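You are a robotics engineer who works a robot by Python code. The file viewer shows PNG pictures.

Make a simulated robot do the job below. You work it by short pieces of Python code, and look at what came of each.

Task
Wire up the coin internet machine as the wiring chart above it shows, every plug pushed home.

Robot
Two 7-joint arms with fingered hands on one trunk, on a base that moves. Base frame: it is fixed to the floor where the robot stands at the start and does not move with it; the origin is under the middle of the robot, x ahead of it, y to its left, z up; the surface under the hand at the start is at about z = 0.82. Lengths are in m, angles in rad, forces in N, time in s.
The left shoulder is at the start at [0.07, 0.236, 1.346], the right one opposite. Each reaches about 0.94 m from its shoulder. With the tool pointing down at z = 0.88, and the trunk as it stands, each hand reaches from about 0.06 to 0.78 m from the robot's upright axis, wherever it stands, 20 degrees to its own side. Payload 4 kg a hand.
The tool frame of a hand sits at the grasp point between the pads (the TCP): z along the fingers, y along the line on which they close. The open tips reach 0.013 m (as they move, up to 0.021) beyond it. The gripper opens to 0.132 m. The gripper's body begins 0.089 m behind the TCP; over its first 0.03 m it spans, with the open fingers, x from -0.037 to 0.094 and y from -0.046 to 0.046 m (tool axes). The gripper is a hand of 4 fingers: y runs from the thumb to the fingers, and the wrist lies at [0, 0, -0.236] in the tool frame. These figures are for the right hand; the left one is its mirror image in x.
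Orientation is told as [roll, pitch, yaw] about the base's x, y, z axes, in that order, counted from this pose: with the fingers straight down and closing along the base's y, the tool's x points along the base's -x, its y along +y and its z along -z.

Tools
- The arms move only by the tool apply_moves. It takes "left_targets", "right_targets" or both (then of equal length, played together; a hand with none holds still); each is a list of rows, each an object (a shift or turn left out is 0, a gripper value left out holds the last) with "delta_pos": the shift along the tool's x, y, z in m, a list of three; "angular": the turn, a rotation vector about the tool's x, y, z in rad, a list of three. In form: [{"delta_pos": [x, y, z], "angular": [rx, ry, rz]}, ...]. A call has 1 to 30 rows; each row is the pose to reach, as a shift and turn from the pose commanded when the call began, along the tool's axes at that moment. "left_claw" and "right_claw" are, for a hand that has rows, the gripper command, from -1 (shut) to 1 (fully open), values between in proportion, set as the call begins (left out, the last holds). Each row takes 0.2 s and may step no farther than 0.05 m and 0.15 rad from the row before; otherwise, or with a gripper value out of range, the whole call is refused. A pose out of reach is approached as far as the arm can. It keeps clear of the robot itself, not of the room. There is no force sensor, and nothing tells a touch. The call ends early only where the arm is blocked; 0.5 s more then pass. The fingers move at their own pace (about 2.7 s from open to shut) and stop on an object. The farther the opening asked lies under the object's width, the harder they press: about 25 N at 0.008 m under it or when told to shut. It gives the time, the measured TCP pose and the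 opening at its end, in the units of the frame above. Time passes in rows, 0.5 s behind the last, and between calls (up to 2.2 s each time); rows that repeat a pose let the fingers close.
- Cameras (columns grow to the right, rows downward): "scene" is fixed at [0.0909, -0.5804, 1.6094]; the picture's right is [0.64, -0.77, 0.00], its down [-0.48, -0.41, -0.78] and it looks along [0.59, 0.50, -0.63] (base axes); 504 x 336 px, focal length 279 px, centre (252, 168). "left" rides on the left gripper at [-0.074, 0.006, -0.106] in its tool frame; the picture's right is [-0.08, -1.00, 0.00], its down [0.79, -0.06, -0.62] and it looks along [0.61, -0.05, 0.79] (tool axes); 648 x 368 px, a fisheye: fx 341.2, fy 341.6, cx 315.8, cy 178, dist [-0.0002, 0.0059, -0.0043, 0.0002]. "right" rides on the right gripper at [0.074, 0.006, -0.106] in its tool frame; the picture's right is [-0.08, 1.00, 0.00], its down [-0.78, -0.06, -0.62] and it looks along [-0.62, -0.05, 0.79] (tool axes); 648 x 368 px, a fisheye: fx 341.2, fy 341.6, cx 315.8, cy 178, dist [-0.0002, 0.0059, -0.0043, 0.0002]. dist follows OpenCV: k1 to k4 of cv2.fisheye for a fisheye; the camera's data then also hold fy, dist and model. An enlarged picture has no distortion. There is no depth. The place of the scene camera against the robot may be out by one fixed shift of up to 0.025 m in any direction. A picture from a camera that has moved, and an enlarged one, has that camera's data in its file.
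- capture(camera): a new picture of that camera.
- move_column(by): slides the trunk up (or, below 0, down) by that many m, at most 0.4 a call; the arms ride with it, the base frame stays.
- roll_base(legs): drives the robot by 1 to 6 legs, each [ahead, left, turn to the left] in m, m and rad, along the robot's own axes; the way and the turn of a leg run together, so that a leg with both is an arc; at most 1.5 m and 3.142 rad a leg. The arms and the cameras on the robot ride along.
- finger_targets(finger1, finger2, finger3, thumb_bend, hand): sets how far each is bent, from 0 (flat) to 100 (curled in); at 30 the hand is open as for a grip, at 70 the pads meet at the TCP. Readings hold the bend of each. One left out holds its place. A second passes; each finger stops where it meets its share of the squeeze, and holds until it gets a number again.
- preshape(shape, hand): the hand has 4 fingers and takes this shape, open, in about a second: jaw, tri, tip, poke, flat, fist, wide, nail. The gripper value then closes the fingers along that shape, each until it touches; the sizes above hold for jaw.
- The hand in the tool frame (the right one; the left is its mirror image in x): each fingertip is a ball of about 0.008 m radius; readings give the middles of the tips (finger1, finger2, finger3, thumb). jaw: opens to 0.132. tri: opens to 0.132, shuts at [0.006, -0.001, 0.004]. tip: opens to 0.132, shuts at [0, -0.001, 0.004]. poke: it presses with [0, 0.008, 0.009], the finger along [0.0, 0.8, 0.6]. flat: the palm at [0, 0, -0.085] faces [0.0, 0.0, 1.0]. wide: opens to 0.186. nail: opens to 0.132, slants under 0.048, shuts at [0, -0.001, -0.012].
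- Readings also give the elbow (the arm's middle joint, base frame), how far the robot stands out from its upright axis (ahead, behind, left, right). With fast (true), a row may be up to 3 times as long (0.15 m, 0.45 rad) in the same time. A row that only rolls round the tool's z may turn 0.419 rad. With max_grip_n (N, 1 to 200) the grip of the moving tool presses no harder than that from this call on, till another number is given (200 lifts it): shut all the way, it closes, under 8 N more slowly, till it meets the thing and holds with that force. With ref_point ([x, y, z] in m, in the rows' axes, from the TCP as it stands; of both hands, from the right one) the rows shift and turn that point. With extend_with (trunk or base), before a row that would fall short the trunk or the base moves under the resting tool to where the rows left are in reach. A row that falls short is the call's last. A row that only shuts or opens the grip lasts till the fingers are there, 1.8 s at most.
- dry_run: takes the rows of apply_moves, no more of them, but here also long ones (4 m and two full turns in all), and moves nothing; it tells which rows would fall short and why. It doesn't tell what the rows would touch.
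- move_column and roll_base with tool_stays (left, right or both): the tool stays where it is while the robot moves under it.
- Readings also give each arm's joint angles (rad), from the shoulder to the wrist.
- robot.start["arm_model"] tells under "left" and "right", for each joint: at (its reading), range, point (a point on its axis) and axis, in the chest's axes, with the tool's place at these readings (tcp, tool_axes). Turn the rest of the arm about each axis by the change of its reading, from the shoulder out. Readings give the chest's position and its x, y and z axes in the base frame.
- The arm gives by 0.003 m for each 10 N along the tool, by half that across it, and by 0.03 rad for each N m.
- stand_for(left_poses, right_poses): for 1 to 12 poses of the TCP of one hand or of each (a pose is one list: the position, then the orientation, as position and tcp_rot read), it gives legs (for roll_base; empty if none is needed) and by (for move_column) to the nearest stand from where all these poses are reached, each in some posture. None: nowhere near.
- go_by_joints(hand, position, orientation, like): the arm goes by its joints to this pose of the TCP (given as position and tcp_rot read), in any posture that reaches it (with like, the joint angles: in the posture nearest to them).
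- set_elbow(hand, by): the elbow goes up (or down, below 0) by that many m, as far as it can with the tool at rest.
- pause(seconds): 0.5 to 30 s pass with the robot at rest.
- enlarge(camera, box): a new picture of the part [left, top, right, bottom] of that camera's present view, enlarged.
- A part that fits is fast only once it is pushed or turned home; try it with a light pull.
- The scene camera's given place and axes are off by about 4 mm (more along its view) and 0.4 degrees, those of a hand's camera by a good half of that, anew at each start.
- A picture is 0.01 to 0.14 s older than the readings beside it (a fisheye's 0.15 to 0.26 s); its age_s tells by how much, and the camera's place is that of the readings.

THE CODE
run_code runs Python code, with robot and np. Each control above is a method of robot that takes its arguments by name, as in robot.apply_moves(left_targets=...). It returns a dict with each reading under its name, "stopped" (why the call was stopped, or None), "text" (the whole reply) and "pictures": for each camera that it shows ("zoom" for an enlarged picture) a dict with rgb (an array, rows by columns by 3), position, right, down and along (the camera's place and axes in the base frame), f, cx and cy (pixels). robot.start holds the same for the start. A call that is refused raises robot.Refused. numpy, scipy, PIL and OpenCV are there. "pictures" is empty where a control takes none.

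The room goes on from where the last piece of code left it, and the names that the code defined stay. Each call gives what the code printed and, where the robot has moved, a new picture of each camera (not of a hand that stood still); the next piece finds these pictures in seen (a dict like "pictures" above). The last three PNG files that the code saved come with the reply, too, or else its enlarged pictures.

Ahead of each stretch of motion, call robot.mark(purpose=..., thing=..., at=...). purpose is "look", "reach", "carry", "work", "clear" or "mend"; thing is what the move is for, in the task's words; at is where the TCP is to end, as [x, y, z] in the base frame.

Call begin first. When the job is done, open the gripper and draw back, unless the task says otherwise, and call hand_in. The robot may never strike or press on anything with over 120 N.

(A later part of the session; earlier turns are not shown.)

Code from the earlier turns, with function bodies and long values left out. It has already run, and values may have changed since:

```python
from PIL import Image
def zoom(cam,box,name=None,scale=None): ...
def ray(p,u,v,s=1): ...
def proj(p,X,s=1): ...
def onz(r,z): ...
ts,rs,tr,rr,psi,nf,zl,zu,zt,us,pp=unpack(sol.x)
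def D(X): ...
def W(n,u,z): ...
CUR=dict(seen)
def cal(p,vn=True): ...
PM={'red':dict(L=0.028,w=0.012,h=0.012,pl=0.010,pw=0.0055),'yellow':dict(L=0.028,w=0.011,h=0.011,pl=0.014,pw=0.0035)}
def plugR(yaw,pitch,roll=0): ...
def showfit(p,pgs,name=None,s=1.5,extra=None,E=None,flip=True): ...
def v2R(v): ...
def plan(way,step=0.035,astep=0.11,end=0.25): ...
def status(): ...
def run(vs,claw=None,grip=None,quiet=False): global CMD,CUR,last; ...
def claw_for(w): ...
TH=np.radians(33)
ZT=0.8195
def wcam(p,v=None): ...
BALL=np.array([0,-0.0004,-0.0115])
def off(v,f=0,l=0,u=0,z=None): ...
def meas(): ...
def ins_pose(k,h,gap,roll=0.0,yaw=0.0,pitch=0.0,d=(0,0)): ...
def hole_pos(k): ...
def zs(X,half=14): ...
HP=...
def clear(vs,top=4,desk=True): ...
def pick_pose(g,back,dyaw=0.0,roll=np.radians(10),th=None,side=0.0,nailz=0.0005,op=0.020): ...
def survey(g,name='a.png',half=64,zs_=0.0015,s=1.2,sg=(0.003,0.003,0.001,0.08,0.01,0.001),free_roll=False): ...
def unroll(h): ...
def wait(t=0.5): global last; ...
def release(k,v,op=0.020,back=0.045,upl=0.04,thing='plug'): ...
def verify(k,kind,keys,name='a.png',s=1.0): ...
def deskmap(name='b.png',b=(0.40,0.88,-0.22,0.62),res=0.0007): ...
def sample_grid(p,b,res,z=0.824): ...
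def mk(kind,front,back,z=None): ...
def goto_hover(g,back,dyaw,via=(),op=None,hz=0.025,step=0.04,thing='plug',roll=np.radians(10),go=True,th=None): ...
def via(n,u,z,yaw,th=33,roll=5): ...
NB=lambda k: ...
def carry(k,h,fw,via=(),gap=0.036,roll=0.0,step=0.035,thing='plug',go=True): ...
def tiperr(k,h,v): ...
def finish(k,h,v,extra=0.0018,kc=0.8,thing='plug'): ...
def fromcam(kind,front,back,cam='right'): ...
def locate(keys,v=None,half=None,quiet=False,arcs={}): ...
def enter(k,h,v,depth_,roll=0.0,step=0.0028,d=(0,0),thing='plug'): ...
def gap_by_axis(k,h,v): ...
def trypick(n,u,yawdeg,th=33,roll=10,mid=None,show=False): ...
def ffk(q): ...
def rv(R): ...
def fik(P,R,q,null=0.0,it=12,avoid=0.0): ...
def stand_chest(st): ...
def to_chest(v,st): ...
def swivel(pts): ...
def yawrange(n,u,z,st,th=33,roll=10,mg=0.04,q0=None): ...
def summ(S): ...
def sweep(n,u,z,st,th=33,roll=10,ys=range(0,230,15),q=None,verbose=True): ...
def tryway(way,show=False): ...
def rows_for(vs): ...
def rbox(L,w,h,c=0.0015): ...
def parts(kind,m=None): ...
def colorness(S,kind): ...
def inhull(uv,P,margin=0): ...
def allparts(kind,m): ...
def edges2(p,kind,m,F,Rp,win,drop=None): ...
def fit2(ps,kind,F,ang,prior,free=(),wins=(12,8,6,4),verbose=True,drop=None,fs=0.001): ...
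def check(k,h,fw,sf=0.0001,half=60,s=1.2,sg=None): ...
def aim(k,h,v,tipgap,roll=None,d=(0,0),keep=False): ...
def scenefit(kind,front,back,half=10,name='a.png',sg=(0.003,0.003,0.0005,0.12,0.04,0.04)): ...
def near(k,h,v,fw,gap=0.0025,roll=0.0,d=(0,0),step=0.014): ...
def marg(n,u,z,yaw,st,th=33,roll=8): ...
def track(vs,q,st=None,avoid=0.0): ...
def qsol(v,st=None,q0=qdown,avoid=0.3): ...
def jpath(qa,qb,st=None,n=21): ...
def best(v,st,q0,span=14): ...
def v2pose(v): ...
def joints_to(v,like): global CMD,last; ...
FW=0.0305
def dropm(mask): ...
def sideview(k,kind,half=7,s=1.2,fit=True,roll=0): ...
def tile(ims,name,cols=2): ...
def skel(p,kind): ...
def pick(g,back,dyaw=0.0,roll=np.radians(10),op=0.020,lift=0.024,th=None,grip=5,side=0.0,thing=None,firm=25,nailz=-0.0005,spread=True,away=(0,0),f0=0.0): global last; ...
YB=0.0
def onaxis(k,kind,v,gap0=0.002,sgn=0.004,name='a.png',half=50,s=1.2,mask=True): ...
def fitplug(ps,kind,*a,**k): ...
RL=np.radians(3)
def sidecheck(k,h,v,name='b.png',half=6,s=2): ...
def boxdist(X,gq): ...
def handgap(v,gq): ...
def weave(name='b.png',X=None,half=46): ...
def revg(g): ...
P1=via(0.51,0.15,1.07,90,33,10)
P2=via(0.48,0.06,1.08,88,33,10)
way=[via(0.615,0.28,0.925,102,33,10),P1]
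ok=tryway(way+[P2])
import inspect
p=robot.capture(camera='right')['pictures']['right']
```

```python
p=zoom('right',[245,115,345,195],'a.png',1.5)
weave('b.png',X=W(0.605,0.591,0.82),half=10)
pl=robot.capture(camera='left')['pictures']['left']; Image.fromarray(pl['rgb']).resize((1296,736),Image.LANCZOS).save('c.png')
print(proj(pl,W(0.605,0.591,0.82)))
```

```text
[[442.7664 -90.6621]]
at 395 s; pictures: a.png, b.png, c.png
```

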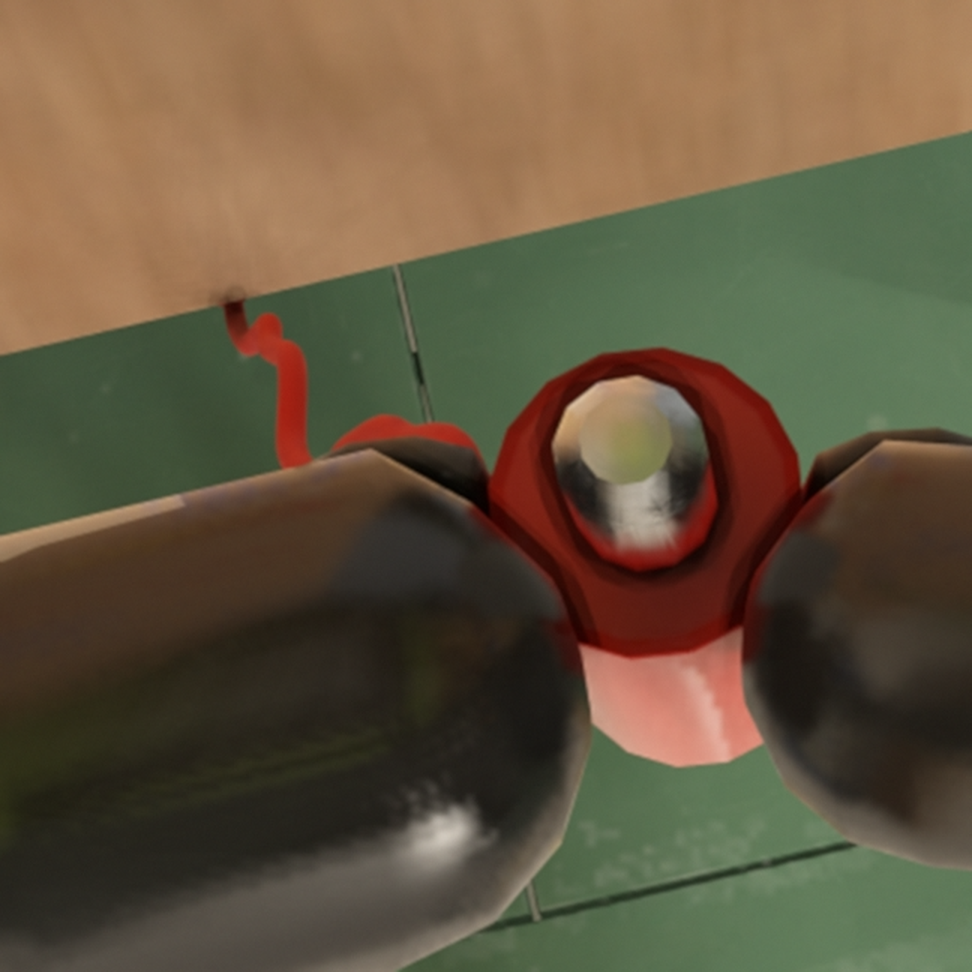

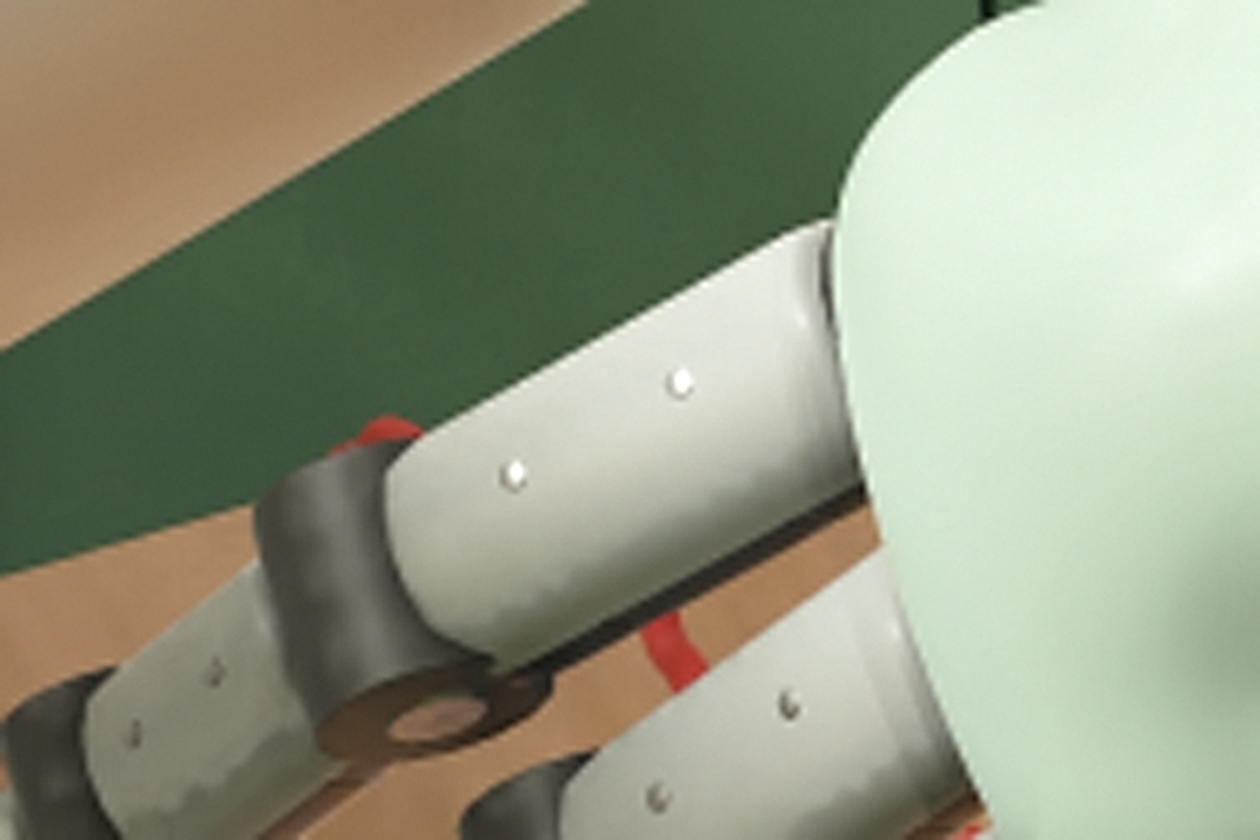

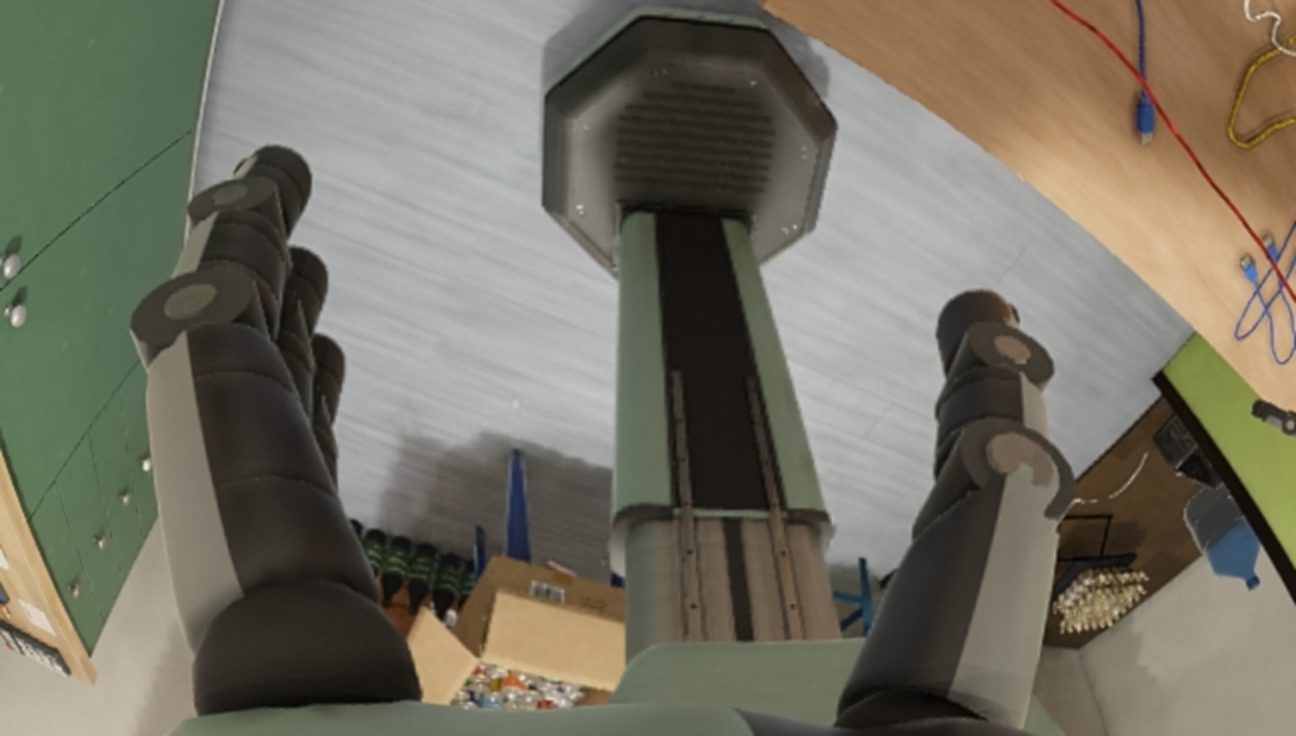

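```python
P2=via(0.495,0.105,1.085,89,33,10)
print(tryway([P2]))
robot.mark(purpose='mend',thing='red cord hanging over the desk edge',at=P2[:3].tolist())
run(plan([P2],step=0.008),quiet=True); wait()
p=zoom('right',[225,105,345,195],'a.png',1.2)
weave('b.png',X=W(0.605,0.591,0.82),half=14)
```

```text
True
t 398.2 stopped None TCP [0.4955 0.1048 1.0847] err mm [ 0.5 -0.2 -0.3] rot err [ 0.005 -0.003 -0.001] grip 0.0037 q [ 1.18  2.   -1.31  2.06 -1.25  0.68 -0.97]
at 398 s; pictures: scene, right, a.png, b.png
```

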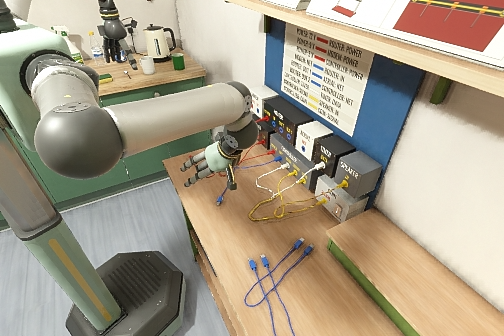

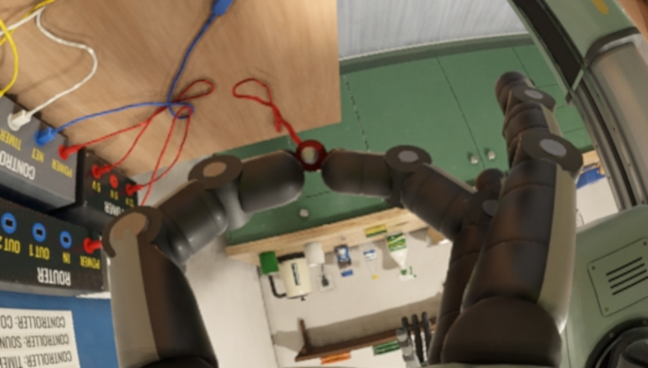

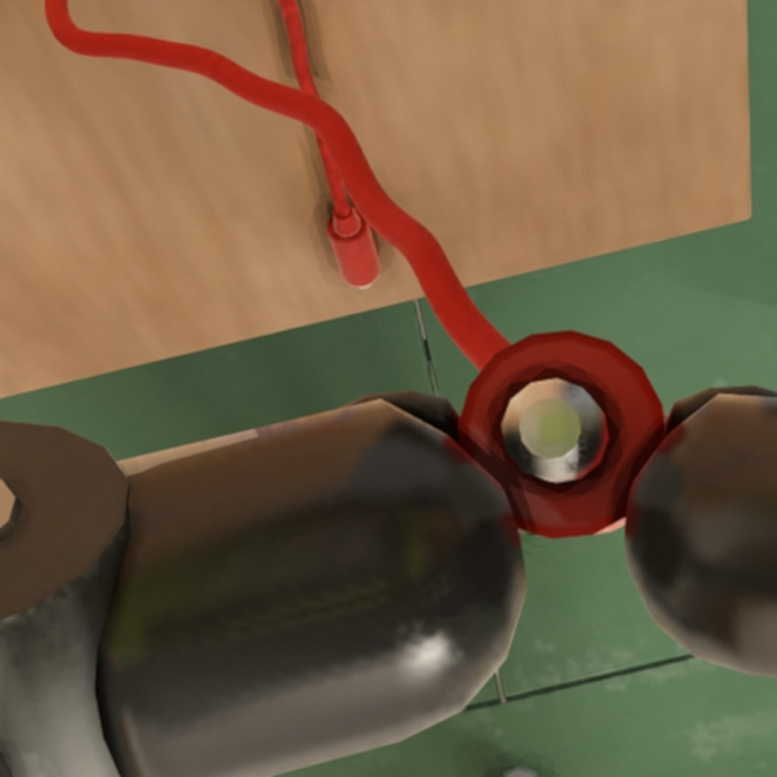

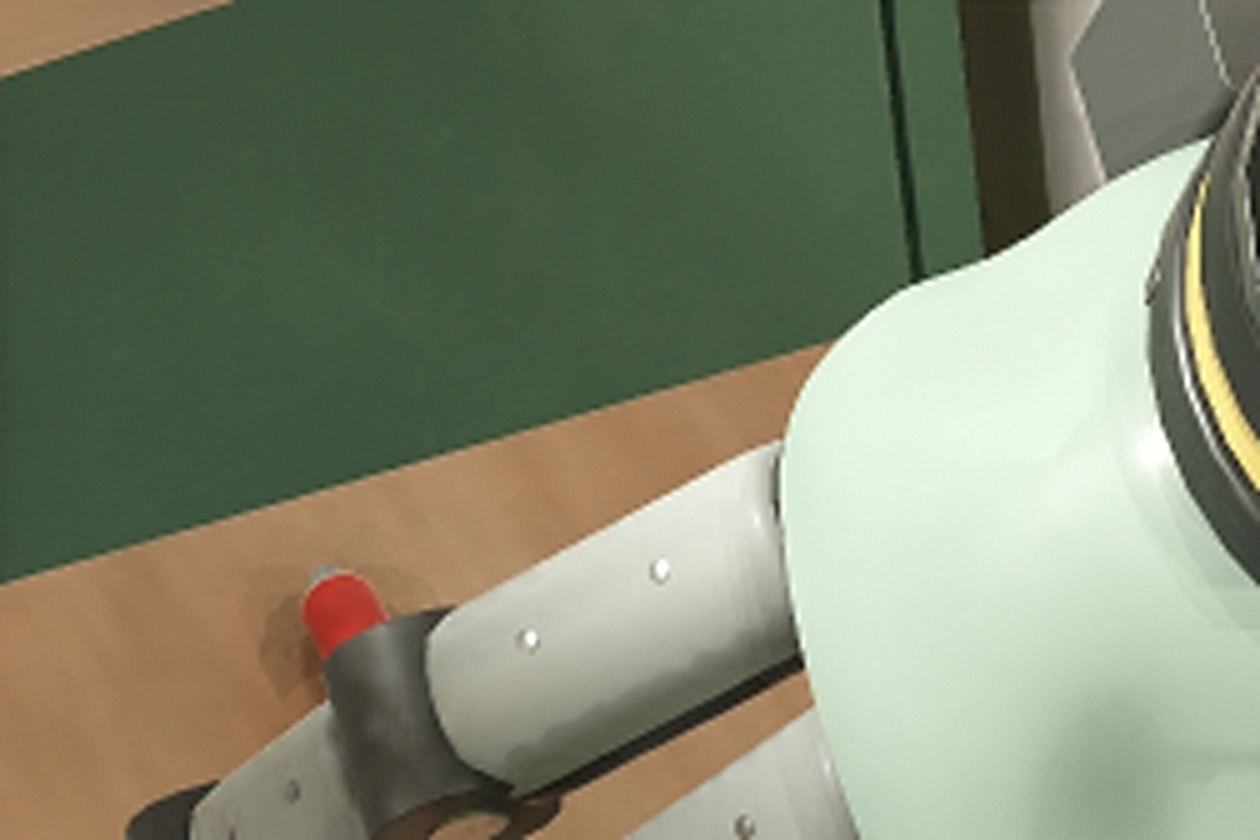

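```python
pc=wcam(CUR['right'],meas())
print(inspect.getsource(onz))
print(D(onz(pc,(281,149),ZT+0.006)),D(onz(pc,(277,136),ZT+0.006)),D(onz(pc,(268,95),ZT+0.002)),D(onz(pc,(252,79),ZT+0.002)))
for yw in (150,165,180):
    way=[via(0.47,0.01,1.06,110,33,10),via(0.475,0.02,0.95,yw-15,33,10),via(0.49,0.035,0.855,yw,33,10),via(0.49,0.035,0.828,yw,33,10)]
    print(yw,tryway(way,True)); clear(plan(way))
print(HP, BALL, np.degrees(TH))
```

```text
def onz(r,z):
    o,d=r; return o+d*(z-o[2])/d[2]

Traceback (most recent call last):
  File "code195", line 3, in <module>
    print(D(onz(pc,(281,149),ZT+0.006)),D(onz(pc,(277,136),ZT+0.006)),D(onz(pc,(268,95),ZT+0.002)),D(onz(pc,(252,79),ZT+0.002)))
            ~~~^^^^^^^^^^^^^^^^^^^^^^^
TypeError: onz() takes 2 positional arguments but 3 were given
at 398 s; pictures: none, as the robot has not moved
```

```python
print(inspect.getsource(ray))
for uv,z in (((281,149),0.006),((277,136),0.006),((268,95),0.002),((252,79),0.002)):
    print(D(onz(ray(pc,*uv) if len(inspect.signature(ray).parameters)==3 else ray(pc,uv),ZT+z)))
for yw in (150,165,180):
    way=[via(0.47,0.01,1.06,110,33,10),via(0.475,0.02,0.95,yw-15,33,10),via(0.49,0.035,0.855,yw,33,10),via(0.49,0.035,0.828,yw,33,10)]
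    print(yw,tryway(way,True)); clear(plan(way))
print(HP, BALL, np.degrees(TH))
```

```text
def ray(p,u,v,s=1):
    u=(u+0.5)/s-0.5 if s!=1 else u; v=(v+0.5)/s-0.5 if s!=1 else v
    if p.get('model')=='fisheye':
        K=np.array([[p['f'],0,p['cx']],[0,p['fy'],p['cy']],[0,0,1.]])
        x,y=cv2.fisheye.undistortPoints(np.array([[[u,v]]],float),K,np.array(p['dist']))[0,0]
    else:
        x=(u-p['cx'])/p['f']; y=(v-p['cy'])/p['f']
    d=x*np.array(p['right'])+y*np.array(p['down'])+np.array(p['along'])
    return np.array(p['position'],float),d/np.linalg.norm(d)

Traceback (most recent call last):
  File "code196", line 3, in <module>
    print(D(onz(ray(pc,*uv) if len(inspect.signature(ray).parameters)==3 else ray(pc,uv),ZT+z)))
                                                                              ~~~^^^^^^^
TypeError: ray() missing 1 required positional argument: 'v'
at 398 s; pictures: none, as the robot has not moved
```

```python
for uv,z in (((281,149),0.006),((277,136),0.006),((268,95),0.002),((252,79),0.002)):
    print(D(onz(ray(pc,*uv),ZT+z)))
for yw in (150,165,180):
    way=[via(0.47,0.01,1.06,110,33,10),via(0.475,0.02,0.95,yw-15,33,10),via(0.49,0.035,0.855,yw,33,10),via(0.49,0.035,0.828,yw,33,10)]
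    print(yw,tryway(way,True)); clear(plan(way))
print(HP, BALL, np.degrees(TH))
```

```text
[0.5586 0.6451 0.8255]
[0.5554 0.5819 0.8255]
[0.5432 0.4418 0.8215]
[0.5569 0.3899 0.8215]
    11 right hand would fall short: row 9, 10, 11 (row 9: joint 1 at its end (1 is at the shoulder); short by 0.005 m and 0.0 rad; another posture of the arm reaches the last pose; with extend_with the robot looks for a place from which the rows are in reach)
150 False
 clear mm [('tdip', 'desk', 7.2), ('f1tip', 'desk', 14.6), ('f2dip', 'desk', 20.0), ('f1dip', 'desk', 24.0)]
    13 right hand would fall short: row 11, 12, 13 (row 11: joint 1 at its end (1 is at the shoulder); short by 0.012 m and 0.017 rad; another posture of the arm reaches the last pose; with extend_with the robot looks for a place from which the rows are in reach)
165 False
 clear mm [('tdip', 'desk', 7.2), ('f1tip', 'desk', 14.6), ('f2dip', 'desk', 20.0), ('f1dip', 'desk', 24.0)]
    14 right hand would fall short: row 12, 13, 14 (row 12: joint 1 at its end (1 is at the shoulder); short by 0.015 m and 0.017 rad; another posture of the arm reaches the last pose; with extend_with the robot looks for a place from which the rows are in reach)
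180 False
 clear mm [('tdip', 'desk', 7.2), ('f1tip', 'desk', 14.6), ('f2dip', 'desk', 20.0), ('f1dip', 'desk', 24.0)]
{'f3tip': (-0.023, 0.1, -0.011, 0.008), 'f3dip': (-0.023, 0.086, -0.029, 0.011), 'f3pip': (-0.023, 0.0605, -0.056, 0.013), 'f1tip': (0.023, 0.1, -0.011, 0.008), 'f1dip': (0.023, 0.086, -0.029, 0.011), 'f1pip': (0.023, 0.0605, -0.056, 0.013), 'f2tip': (0, 0.018, -0.0105, 0.008), 'f2dip': (0, 0.0373, -0.0194, 0.011), 'f2pip': (0, 0.055, -0.048, 0.013), 'ttip': (0, -0.0205, -0.012, 0.0092), 'tdip': (0, -0.0385, -0.021, 0.012), 'tpip': (0, -0.0546, -0.051, 0.015), 'cam': (0.078, 0.006, -0.11, 0.022), 'gbox': (-0.05, 0, -0.135, 0.02), 'wr1': (0, 0, -0.18, 0.045), 'wr2': (0, 0, -0.236, 0.058), 'palm0': (-0.035, -0.041, -0.09, 0.006), 'palm1': (-0.035, -0.041, -0.133, 0.006), 'palm2': (-0.035, 0.041, -0.09, 0.006), 'palm3': (-0.035, 0.041, -0.133, 0.006), 'palm4': (0.035, -0.041, -0.09, 0.006), 'palm5': (0.035, -0.041, -0.133, 0.006), 'palm6': (0.035, 0.041, -0.09, 0.006), 'palm7': (0.035, 0.041, -0.133, 0.006)} [ 0.     -0.0004 -0.0115] 33.0
at 398 s; pictures: scene
```

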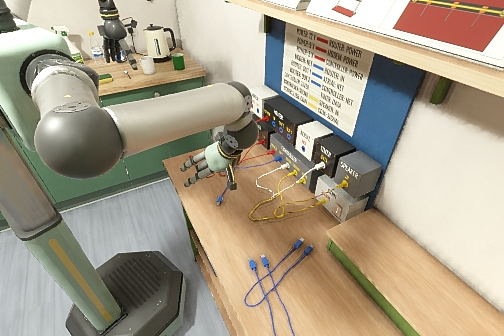

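```python
pc=wcam(CUR['right'],meas())
for uv in ((340,124),(338,10),(281,153),(225,166)):
    print(uv,D(onz(ray(pc,*uv),ZT)),D(onz(ray(CUR['right'],*uv),ZT)))
ps=zs(W(0.605,0.591,0.82),14); s_=ps['rgb'].shape[1]/1260
for uv in ((325,572),(325,495),(0,585),(820,348)):
    print(uv,D(onz(ray(ps,uv[0]*s_,uv[1]*s_),ZT+0.003)))
pS=cal(CUR['scene']); print(D(onz(ray(pS,163,160),ZT)))
```

```text
(340, 124) [0.427  0.6064 0.8195] [0.4264 0.6038 0.8195]
(338, 10) [0.4229 0.2919 0.8195] [0.423  0.2895 0.8195]
(281, 153) [0.5636 0.6784 0.8195] [0.5626 0.6766 0.8195]
(225, 166) [0.6945 0.6732 0.8195] [0.6936 0.6721 0.8195]
(325, 572) [0.5465 0.572  0.8225]
(325, 495) [0.5532 0.5917 0.8225]
(0, 585) [0.5007 0.593  0.8225]
(820, 348) [0.6371 0.5921 0.8225]
[0.4262 0.5986 0.8195]
at 398 s; pictures: 1313_zoom.png
```

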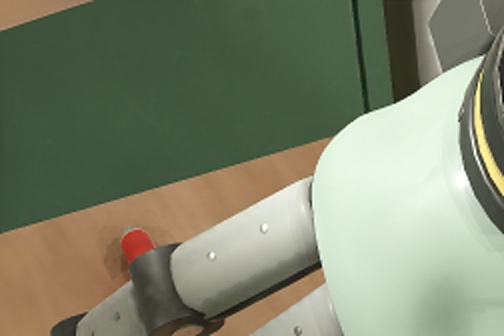

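```python
for (n,u) in ((0.485,0.0),(0.50,0.04),(0.49,0.08),(0.52,0.07),(0.47,0.12),(0.52,0.11)):
  for yw in (140,160,180):
    for th in (33,22):
        way=[via(0.47,0.01,1.06,110,33,10),via(n-0.01,u-0.01,0.95,yw-15,th,10),via(n,u,0.855,yw,th,10),via(n,u,0.826,yw,th,10)]
        vs=plan(way,step=0.05,astep=0.15); r=robot.dry_run(right_targets=rows_for(vs)); t=r['text']
        print(n,u,yw,th,'OK' if 'every row is in reach' in t else t.split('(')[1][:40]+t.split(';')[1][:40])
```

```text
0.485 0.0 140 33 OK
0.485 0.0 140 22 OK
0.485 0.0 160 33 row 10: joint 1 at its end  short by 0.009 m and 0.017 rad
0.485 0.0 160 22 OK
0.485 0.0 180 33 row 12: joint 1 at its end  short by 0.013 m and 0.017 rad
0.485 0.0 180 22 row 14: joint 1 at its end  short by 0.01 m and 0.0 rad
0.5 0.04 140 33 OK
0.5 0.04 140 22 OK
0.5 0.04 160 33 row 10: joint 1 at its end  short by 0.015 m and 0.035 rad
0.5 0.04 160 22 row 12: joint 1 at its end  short by 0.014 m and 0.0 rad
0.5 0.04 180 33 row 12: joint 1 at its end  short by 0.021 m and 0.035 rad
0.5 0.04 180 22 row 14: joint 1 at its end  short by 0.009 m and 0.0 rad
0.49 0.08 140 33 OK
0.49 0.08 140 22 OK
0.49 0.08 160 33 row 10: joint 1 at its end  short by 0.011 m and 0.017 rad
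0.49 0.08 160 22 row 11: joint 1 at its end  short by 0.004 m and 0.0 rad
0.49 0.08 180 33 row 12: joint 1 at its end  short by 0.019 m and 0.035 rad
0.49 0.08 180 22 row 14: joint 1 at its end  short by 0.013 m and 0.0 rad
0.52 0.07 140 33 row 9: joint 1 at its end  short by 0.011 m and 0.017 rad
0.52 0.07 140 22 OK
0.52 0.07 160 33 row 10: joint 1 at its end  short by 0.022 m and 0.035 rad
0.52 0.07 160 22 row 11: joint 1 at its end  short by 0.011 m and 0.0 rad
0.52 0.07 180 33 row 12: joint 1 at its end  short by 0.029 m and 0.052 rad
0.52 0.07 180 22 row 14: joint 1 at its end  short by 0.019 m and 0.0 rad
0.47 0.12 140 33 OK
0.47 0.12 140 22 OK
0.47 0.12 160 33 row 10: joint 1 at its end  short by 0.009 m and 0.017 rad
0.47 0.12 160 22 row 11: joint 1 at its end  short by 0.008 m and 0.0 rad
0.47 0.12 180 33 row 12: joint 1 at its end  short by 0.019 m and 0.035 rad
0.47 0.12 180 22 row 14: joint 1 at its end  short by 0.019 m and 0.0 rad
0.52 0.11 140 33 OK
0.52 0.11 140 22 OK
0.52 0.11 160 33 row 10: joint 1 at its end  short by 0.023 m and 0.052 rad
0.52 0.11 160 22 row 11: joint 1 at its end  short by 0.016 m and 0.0 rad
0.52 0.11 180 33 row 12: joint 1, 2 at its end  short by 0.03 m and 0.052 rad
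0.52 0.11 180 22 row 14: joint 1 at its end  short by 0.025 m and 0.0 rad
at 398 s; pictures: scene
```

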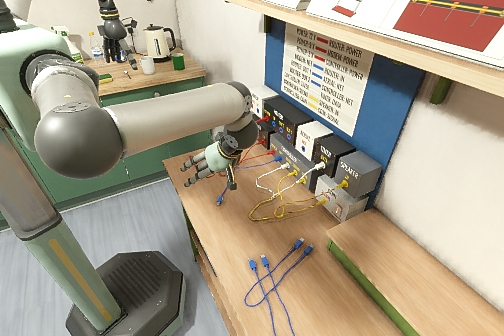

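```python
def tryseq(way,show=True):
    r=robot.dry_run(right_targets=rows_for([np.array(w) for w in way])); t=r['text']; ok='every row is in reach' in t
    if show: print('OK' if ok else t.split('\n')[0][:260])
    return ok
def dens(way,n=30):
    vs=plan(way,step=0.05,astep=0.15); k=max(1,int(np.ceil(len(vs)/n))); return vs[::-1][::k][::-1]
for (n,u,yw,th) in ((0.485,0.0,160,22),(0.49,0.01,155,22),(0.49,0.02,150,26)):
    way=[via(0.47,0.0,1.06,110,33,10),via(n-0.01,u-0.01,0.95,yw-15,th,10),via(n,u,0.826,yw,th,10)]
    for y2 in (yw-180,yw-200):
        w2=[via(n,u,0.88,yw,th,10),via(n-0.02,u+0.01,0.90,60,33,10),via(n-0.025,u+0.01,0.86,y2,33,5),via(n-0.025,u+0.01,0.823,y2,33,5),via(0.55,0.15,0.95,-10,33,5),via(0.80,0.49,0.88,0,33,5)]
        print(n,u,yw,th,y2,end=' '); tryseq(dens(way+w2))
```

```text
0.485 0.0 160 22 -20 OK
0.485 0.0 160 22 -40 OK
0.49 0.01 155 22 -25 OK
0.49 0.01 155 22 -45 OK
0.49 0.02 150 26 -30 OK
0.49 0.02 150 26 -50 OK
at 398 s; pictures: scene
```

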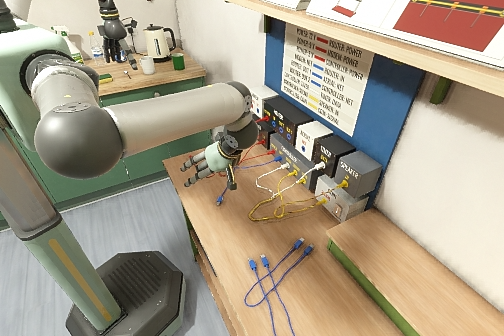

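```python
SD=via(0.50,0.02,0.822,150,24,10)
way=[via(0.475,0.015,1.06,105,33,10),via(0.485,0.012,0.96,132,27,10),off(SD,z=0.862)]
ok=tryseq(dens(way+[SD]))
if ok:
    robot.mark(purpose='mend',thing='red cord: lay its plug down for a proper grip',at=SD[:3].tolist())
    run(plan(way,step=0.022),quiet=True); wait()
    deskmap('b.png',b=(0.40,0.88,-0.12,0.62)); weave('a.png',X=W(0.5,0.03,0.84),half=24)
```

```text
OK
t 402.7 stopped None TCP [0.4994 0.0195 0.8614] err mm [-0.6 -0.5 -0.6] rot err [ 0.002 -0.003 -0.   ] grip 0.0032 q [-1.09  1.9   0.16  1.62 -0.94  0.43 -1.97]
at 403 s; pictures: scene, right, b.png, a.png
```

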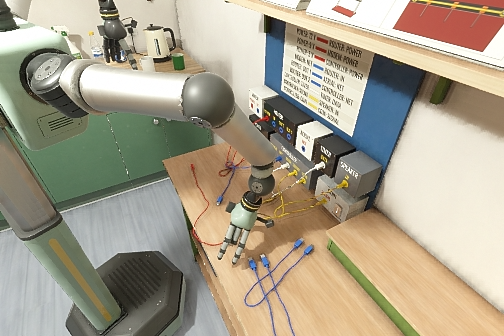

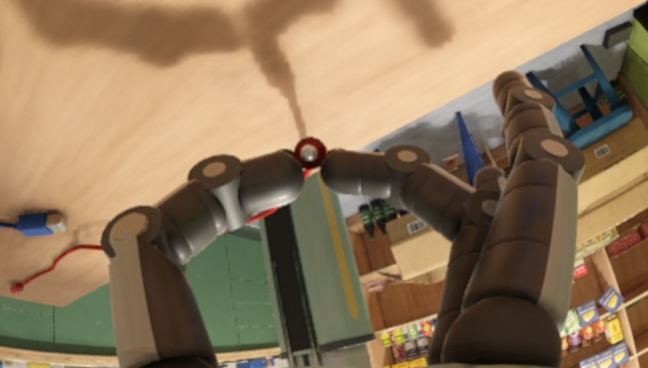

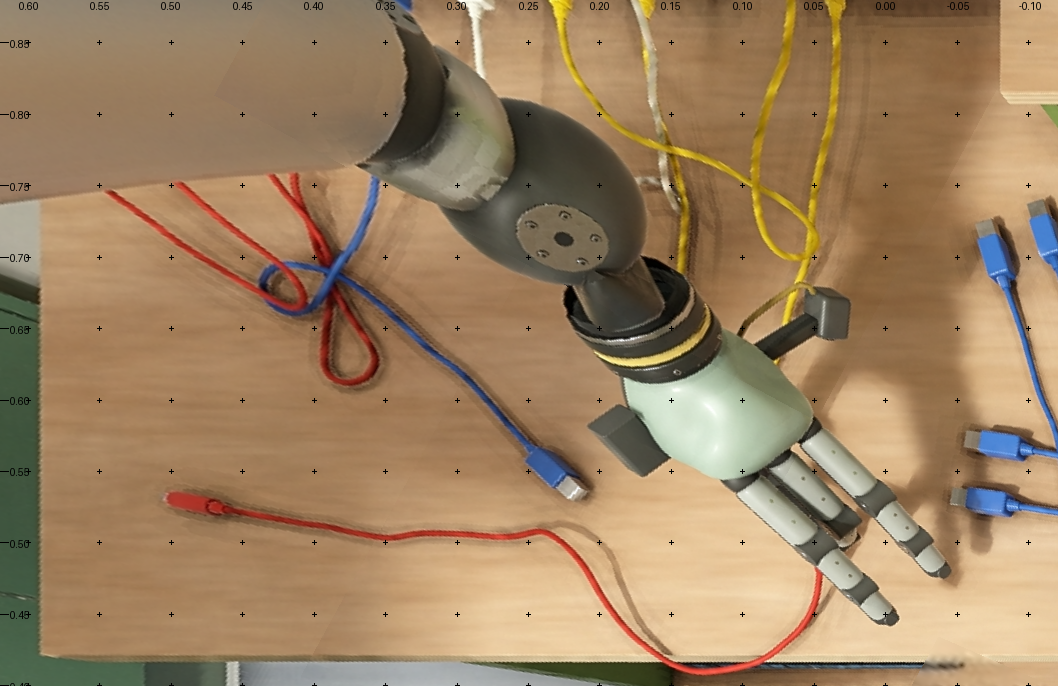

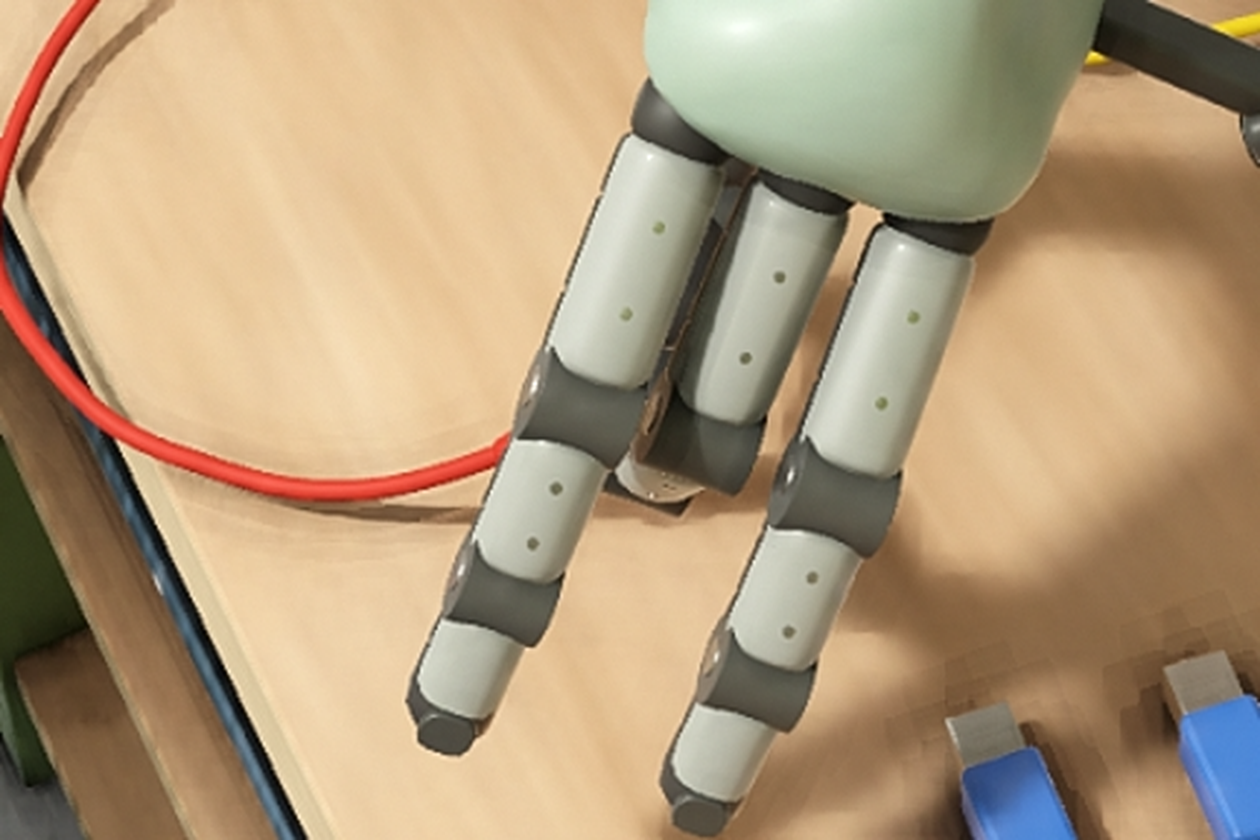

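```python
SD=via(0.518,0.012,0.822,146,22,9); R_=v2R(SD); SD[2]=ZT+0.0008-(R_@np.array([0.004,-(0.0195/2+0.005),0.0]))[2]
print(D(SD[:3])); clear([SD])
w2=[off(SD,u=0.05),via(0.50,0.02,0.89,60,33,8),via(0.495,0.025,0.86,-36,33,5),via(0.495,0.025,0.823,-45,33,5)]
ok=tryseq(dens([off(SD,u=0.012),SD]+w2))
if ok:
    run(plan([off(SD,u=0.014),SD],step=0.010),quiet=True); status()
    robot.mark(purpose='clear',thing='red plug laid down',at=off(SD,u=0.04)[:3].tolist())
    run([SD,SD,SD],claw=claw_for(0.0195),grip=25,quiet=True)
    run(plan([off(SD,u=0.012),off(SD,u=0.045)],step=0.016),quiet=True); wait()
    deskmap('b.png',b=(0.40,0.70,-0.12,0.30),res=0.0004)
```

```text
[0.518  0.012  0.8241]
 clear mm [('tdip', 'desk', 5.8), ('f1tip', 'desk', 13.8), ('f2dip', 'desk', 17.2), ('f1dip', 'desk', 25.1)]
OK
t: 404.2
left_position: [0.6088, 0.4996, 1.2431]
left_tcp_rot: [0.0, 0.002, 0.002]
left_grip_width: 0.1316
left_shape: jaw
left_bend: [30.0, 30.0, 30.0, 30.0]
left_fingertips: [[-0.0226, 0.0742, 0.0046], [-0.0007, 0.0737, 0.0051], [0.0231, 0.0734, 0.0058], [0.0002, -0.0757, 0.0038]]
left_joint angles: [2.372, 0.618, -1.761, 2.199, -1.414, 0.688, -1.566]
left_elbow: [0.5048, 0.7797, 1.5558]
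right_position: [0.4858, -0.1776, 0.8366]
right_tcp_rot: [0.167, -0.378, 2.109]
right_grip_width: 0.0032
right_shape: nail
right_bend: [27.0, 74.0, 26.0, 88.0]
right_fingertips: [[0.0235, 0.078, 0.0034], [0.0002, 0.0088, -0.0102], [-0.0228, 0.0774, 0.0042], [0.0001, -0.0135, -0.0125]]
right_joint angles: [-1.14, 2.105, -0.105, 1.585, -0.483, 0.56, -1.724]
right_elbow: [0.4616, -0.1712, 1.3871]
right hand out of reach, approached as far as the arm can: row 5 (row 5: joint 1 at its end (1 is at the shoulder); short by 0.005 m and 0.0 rad)
right joints allow a turn about the tool's z of: [4.712, -1.222]
trunk travel left (down, up): [-0.825, 0.115]
robot x, y, heading: [0.2176, 0.368, -0.003]
stands out: [0.489, 0.288, 0.48, 0.661]
chest position: [0.2242, 0.3644, 1.344]
chest axes: [[1.0, 0.0004, -0.0029], [-0.0004, 1.0, 0.001], [0.0029, -0.001, 1.0]]
t 404.2 stopped None TCP [0.5171 0.0116 0.8366] err mm [0. 0. 0.] rot err [0. 0. 0.] grip 0.0032 q [-1.14  2.1  -0.1   1.58 -0.48  0.56 -1.72]
t: 404.9
left_position: [0.6086, 0.4993, 1.2431]
left_tcp_rot: [0.0, 0.002, 0.002]
left_grip_width: 0.1316
left_shape: jaw
left_bend: [30.0, 30.0, 30.0, 30.0]
left_fingertips: [[-0.0226, 0.0742, 0.0046], [-0.0007, 0.0737, 0.0051], [0.0231, 0.0734, 0.0058], [0.0002, -0.0757, 0.0038]]
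left_joint angles: [2.37, 0.618, -1.763, 2.199, -1.414, 0.688, -1.567]
left_elbow: [0.5048, 0.7797, 1.5558]
right_position: [0.4858, -0.1772, 0.8365]
right_tcp_rot: [0.168, -0.379, 2.108]
right_grip_width: 0.0055
right_shape: nail
right_bend: [27.0, 73.0, 26.0, 57.0]
right_fingertips: [[0.0235, 0.078, 0.0034], [0.0003, 0.0103, -0.0094], [-0.0228, 0.0774, 0.0042], [-0.0006, -0.015, -0.0118]]
right_joint angles: [-1.143, 2.107, -0.101, 1.585, -0.487, 0.56, -1.726]
right_elbow: [0.4616, -0.1712, 1.3871]
right hand out of reach, approached as far as the arm can: row 1 (row 1: joint 1 at its end (1 is at the shoulder); short by 0.012 m and 0.0 rad)
right joints allow a turn about the tool's z of: [4.712, -1.222]
trunk travel left (down, up): [-0.825, 0.115]
robot x, y, heading: [0.2176, 0.3679, -0.003]
stands out: [0.489, 0.288, 0.48, 0.661]
chest position: [0.224, 0.364, 1.344]
chest axes: [[1.0, 0.0005, -0.0027], [-0.0005, 1.0, 0.0013], [0.0027, -0.0013, 1.0]]
t 406.8 stopped None TCP [0.5188 0.0118 0.8702] err mm [ 0.8 -0.2  1.1] rot err [-0.    -0.001  0.007] grip 0.0185 q [-0.98  2.12 -0.2   1.65 -0.54  0.58 -1.75]
at 407 s; pictures: scene, right, b.png
```

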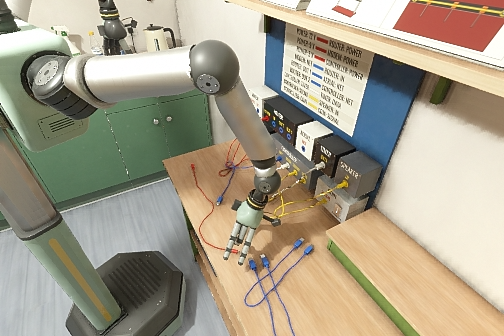

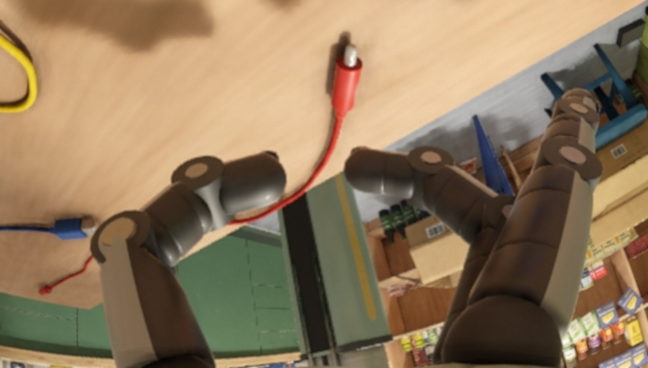

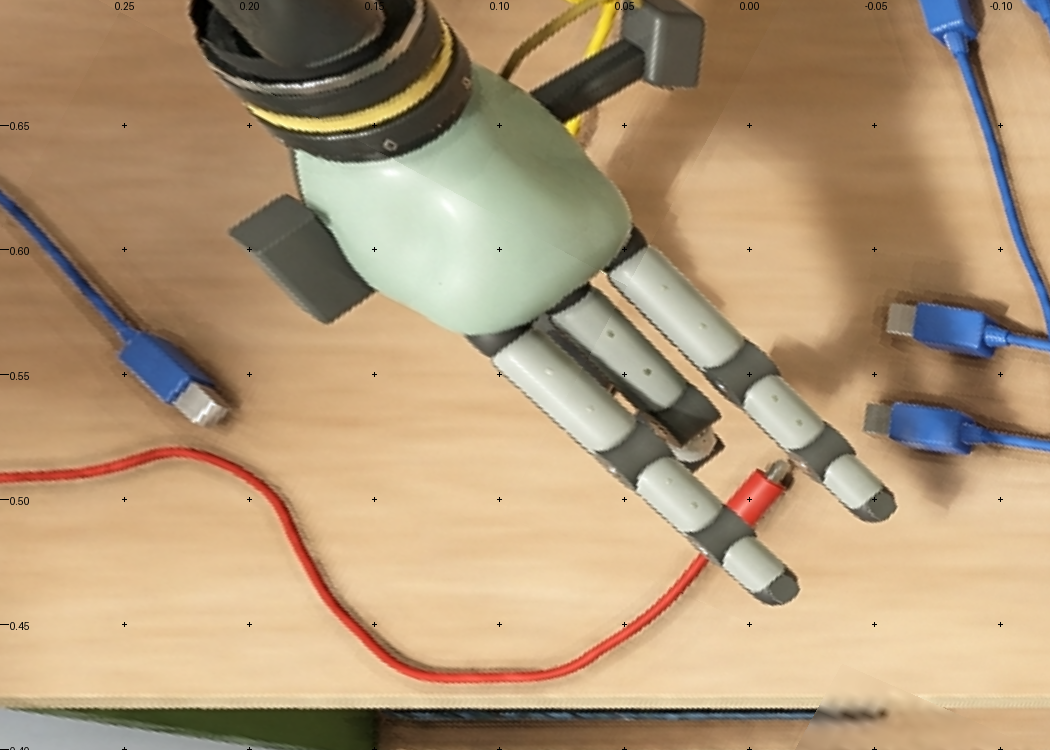

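```python
print('RL',np.degrees(RL),'FW',FW,'YB',YB, PM['red'], {k:D(hole_pos(k)).round(4) for k in ('p5','p9','p12','m_pow','m_net','r_pow','r_in','out1','out2','aerial')})
g=mk('red',(0.508,-0.009),(0.485,0.008))
g=survey(g,half=60); print(D(g['F']),np.degrees(g['ang'][0]-psi))
```

```text
RL 3.0000000000000004 FW 0.0305 YB 0.0 {'L': 0.0285, 'w': 0.012, 'h': 0.012, 'pl': 0.0095, 'pw': 0.0055, 'rl': 0.008, 'r0': 0.0038, 'r1': 0.0028} {'p5': array([0.8683, 0.4384, 0.8728]), 'p9': array([0.8683, 0.4935, 0.8728]), 'p12': array([0.8683, 0.5485, 0.8728]), 'm_pow': array([0.8683, 0.5511, 1.0081]), 'm_net': array([0.8683, 0.496 , 1.0081]), 'r_pow': array([0.8683, 0.4159, 1.0081]), 'r_in': array([0.8683, 0.3607, 1.0081]), 'out1': array([0.8683, 0.3057, 1.0081]), 'out2': array([0.8683, 0.2505, 1.0081]), 'aerial': array([0.8683, 0.1558, 1.0081])}
red F [ 0.5083 -0.0119  0.8248] yaw,pitch,roll deg [-42.03  -1.02   0.02] {} sd [0.25 0.2  0.35] [0.17 0.35 0.06] n [204] cost 8.0
 from balls [ -0.6  27.4 -55.3] yaw rel 171.8
[ 0.5083 -0.0119  0.8248] -42.026823927168486
at 407 s; pictures: a.png
```

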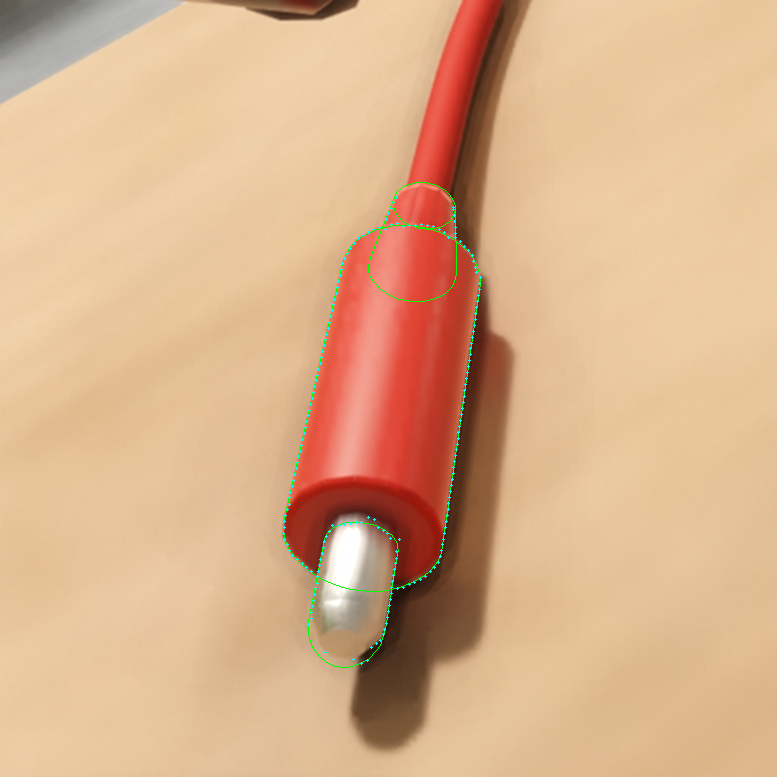

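```python
def seated(k,kind): return dict(kind=kind,F=hole_pos(k),R=plugR(psi,0,0),ang=np.array([psi,0,0]),m=dict(PM[kind]))
RLp=np.radians(5)
gp=pick_pose(g,0.031,0,RLp); gp[3]-=2*np.pi*np.round((gp[3]-psi)/(2*np.pi)); R_=v2R(gp)
h0=dict(kind='red',Ft=R_.T@(g['F']-gp[:3]),Rt=R_.T@g['R'],m=dict(PM['red']))
for rl in (-6,-3,0,3,6):
    v_=ins_pose('p9',h0,0.0,np.radians(rl)); print(rl,np.degrees(v_[3:]-[psi,0,0]).round(1),handgap(v_,seated('p5','red')),handgap(v_,seated('p12','red'))); clear([v_])
hv=off(gp,u=0.025)
way=[via(0.505,0.015,0.895,100,30,8),via(0.49,0.015,0.89,10,33,6),off(hv,u=0.022,f=-0.006),hv]
tryseq(dens(way+[gp,off(gp,u=0.04),via(0.56,0.15,0.96,-15,33,5),via(0.72,0.46,0.93,0,33,5),ins_pose('p9',h0,0.03),ins_pose('p9',h0,0.0)])); clear(plan(way))
```

```text
-6 [ 0.1 34.  -1. ] {'ttip': np.float64(5.7), 'tdip': np.float64(5.7), 'f2tip': np.float64(59.6), 'f2dip': np.float64(76.6), 'f1tip': np.float64(128.4)} {'ttip': np.float64(60.1), 'tdip': np.float64(76.1), 'f2tip': np.float64(4.9), 'f2dip': np.float64(4.9), 'f1tip': np.float64(30.5)}
 clear mm [('f3tip', 'POWER', 9.9), ('f3dip', 'POWER', 12.2), ('ttip', 'POWER', 23.4), ('f2tip', 'POWER', 23.8)]
-3 [ 0.1 34.   2. ] {'ttip': np.float64(4.1), 'tdip': np.float64(4.1), 'f2tip': np.float64(59.2), 'f2dip': np.float64(76.1), 'f1tip': np.float64(128.0)} {'ttip': np.float64(60.5), 'tdip': np.float64(76.6), 'f2tip': np.float64(6.4), 'f2dip': np.float64(6.4), 'f1tip': np.float64(30.7)}
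 clear mm [('f3tip', 'POWER', 9.2), ('f3dip', 'POWER', 12.2), ('ttip', 'POWER', 23.4), ('f2tip', 'POWER', 23.8)]
0 [ 0.1 34.   5. ] {'ttip': np.float64(2.7), 'tdip': np.float64(2.7), 'f2tip': np.float64(58.8), 'f2dip': np.float64(75.4), 'f1tip': np.float64(127.6)} {'ttip': np.float64(60.8), 'tdip': np.float64(77.2), 'f2tip': np.float64(8.1), 'f2dip': np.float64(8.1), 'f1tip': np.float64(31.1)}
 clear mm [('f3tip', 'POWER', 8.4), ('f3dip', 'POWER', 12.2), ('ttip', 'POWER', 23.4), ('f2tip', 'POWER', 23.8)]
3 [ 0.1 34.   8. ] {'ttip': np.float64(1.5), 'tdip': np.float64(1.5), 'f2tip': np.float64(58.4), 'f2dip': np.float64(74.8), 'f1tip': np.float64(127.0)} {'ttip': np.float64(61.1), 'tdip': np.float64(77.6), 'f2tip': np.float64(9.9), 'f2dip': np.float64(9.9), 'f1tip': np.float64(31.9)}
 clear mm [('f3tip', 'POWER', 7.5), ('f3dip', 'POWER', 12.2), ('ttip', 'POWER', 23.4), ('f2tip', 'POWER', 23.8)]
6 [ 0.1 34.  11. ] {'ttip': np.float64(0.7), 'tdip': np.float64(0.7), 'f2tip': np.float64(57.9), 'f2dip': np.float64(74.0), 'f1tip': np.float64(126.4)} {'ttip': np.float64(61.4), 'tdip': np.float64(78.0), 'f2tip': np.float64(11.8), 'f2dip': np.float64(11.8), 'f1tip': np.float64(33.0)}
 clear mm [('f3tip', 'POWER', 6.5), ('f3dip', 'POWER', 12.2), ('ttip', 'POWER', 23.4), ('f2tip', 'POWER', 23.8)]
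OK
 clear mm [('f1tip', 'desk', 26.4), ('tdip', 'desk', 31.2), ('f1dip', 'desk', 37.2), ('f2dip', 'desk', 37.4)]
at 407 s; pictures: scene
```

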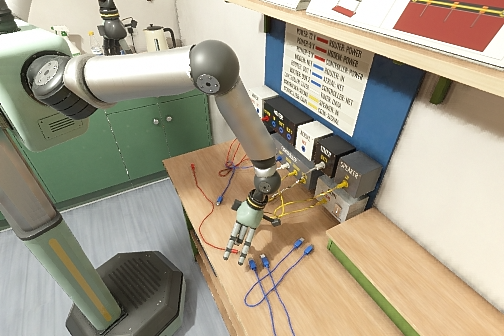

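```python
robot.mark(purpose='reach',thing='red cord plug for POWER 9 V',at=gp[:3].tolist())
run(plan(way,step=0.04,astep=0.14)+[hv],quiet=True); wait()
g=survey(g,half=54)
```

```text
t 413.1 stopped None TCP [0.49   0.0044 0.8483] err mm [ 0.5 -1.5 -0.2] rot err [0.005 0.002 0.003] grip 0.0185 q [ 0.37  1.7  -1.66  2.23  0.14 -0.99  0.95]
red F [ 0.5102 -0.0108  0.8257] yaw,pitch,roll deg [-41.49  -0.37   0.03] {} sd [0.15 0.29 0.15] [0.1  0.2  0.06] n [215] cost 8.6
 from balls [ 32.2   3.  -32.3] yaw rel 0.5
at 413 s; pictures: scene, right, a.png
```

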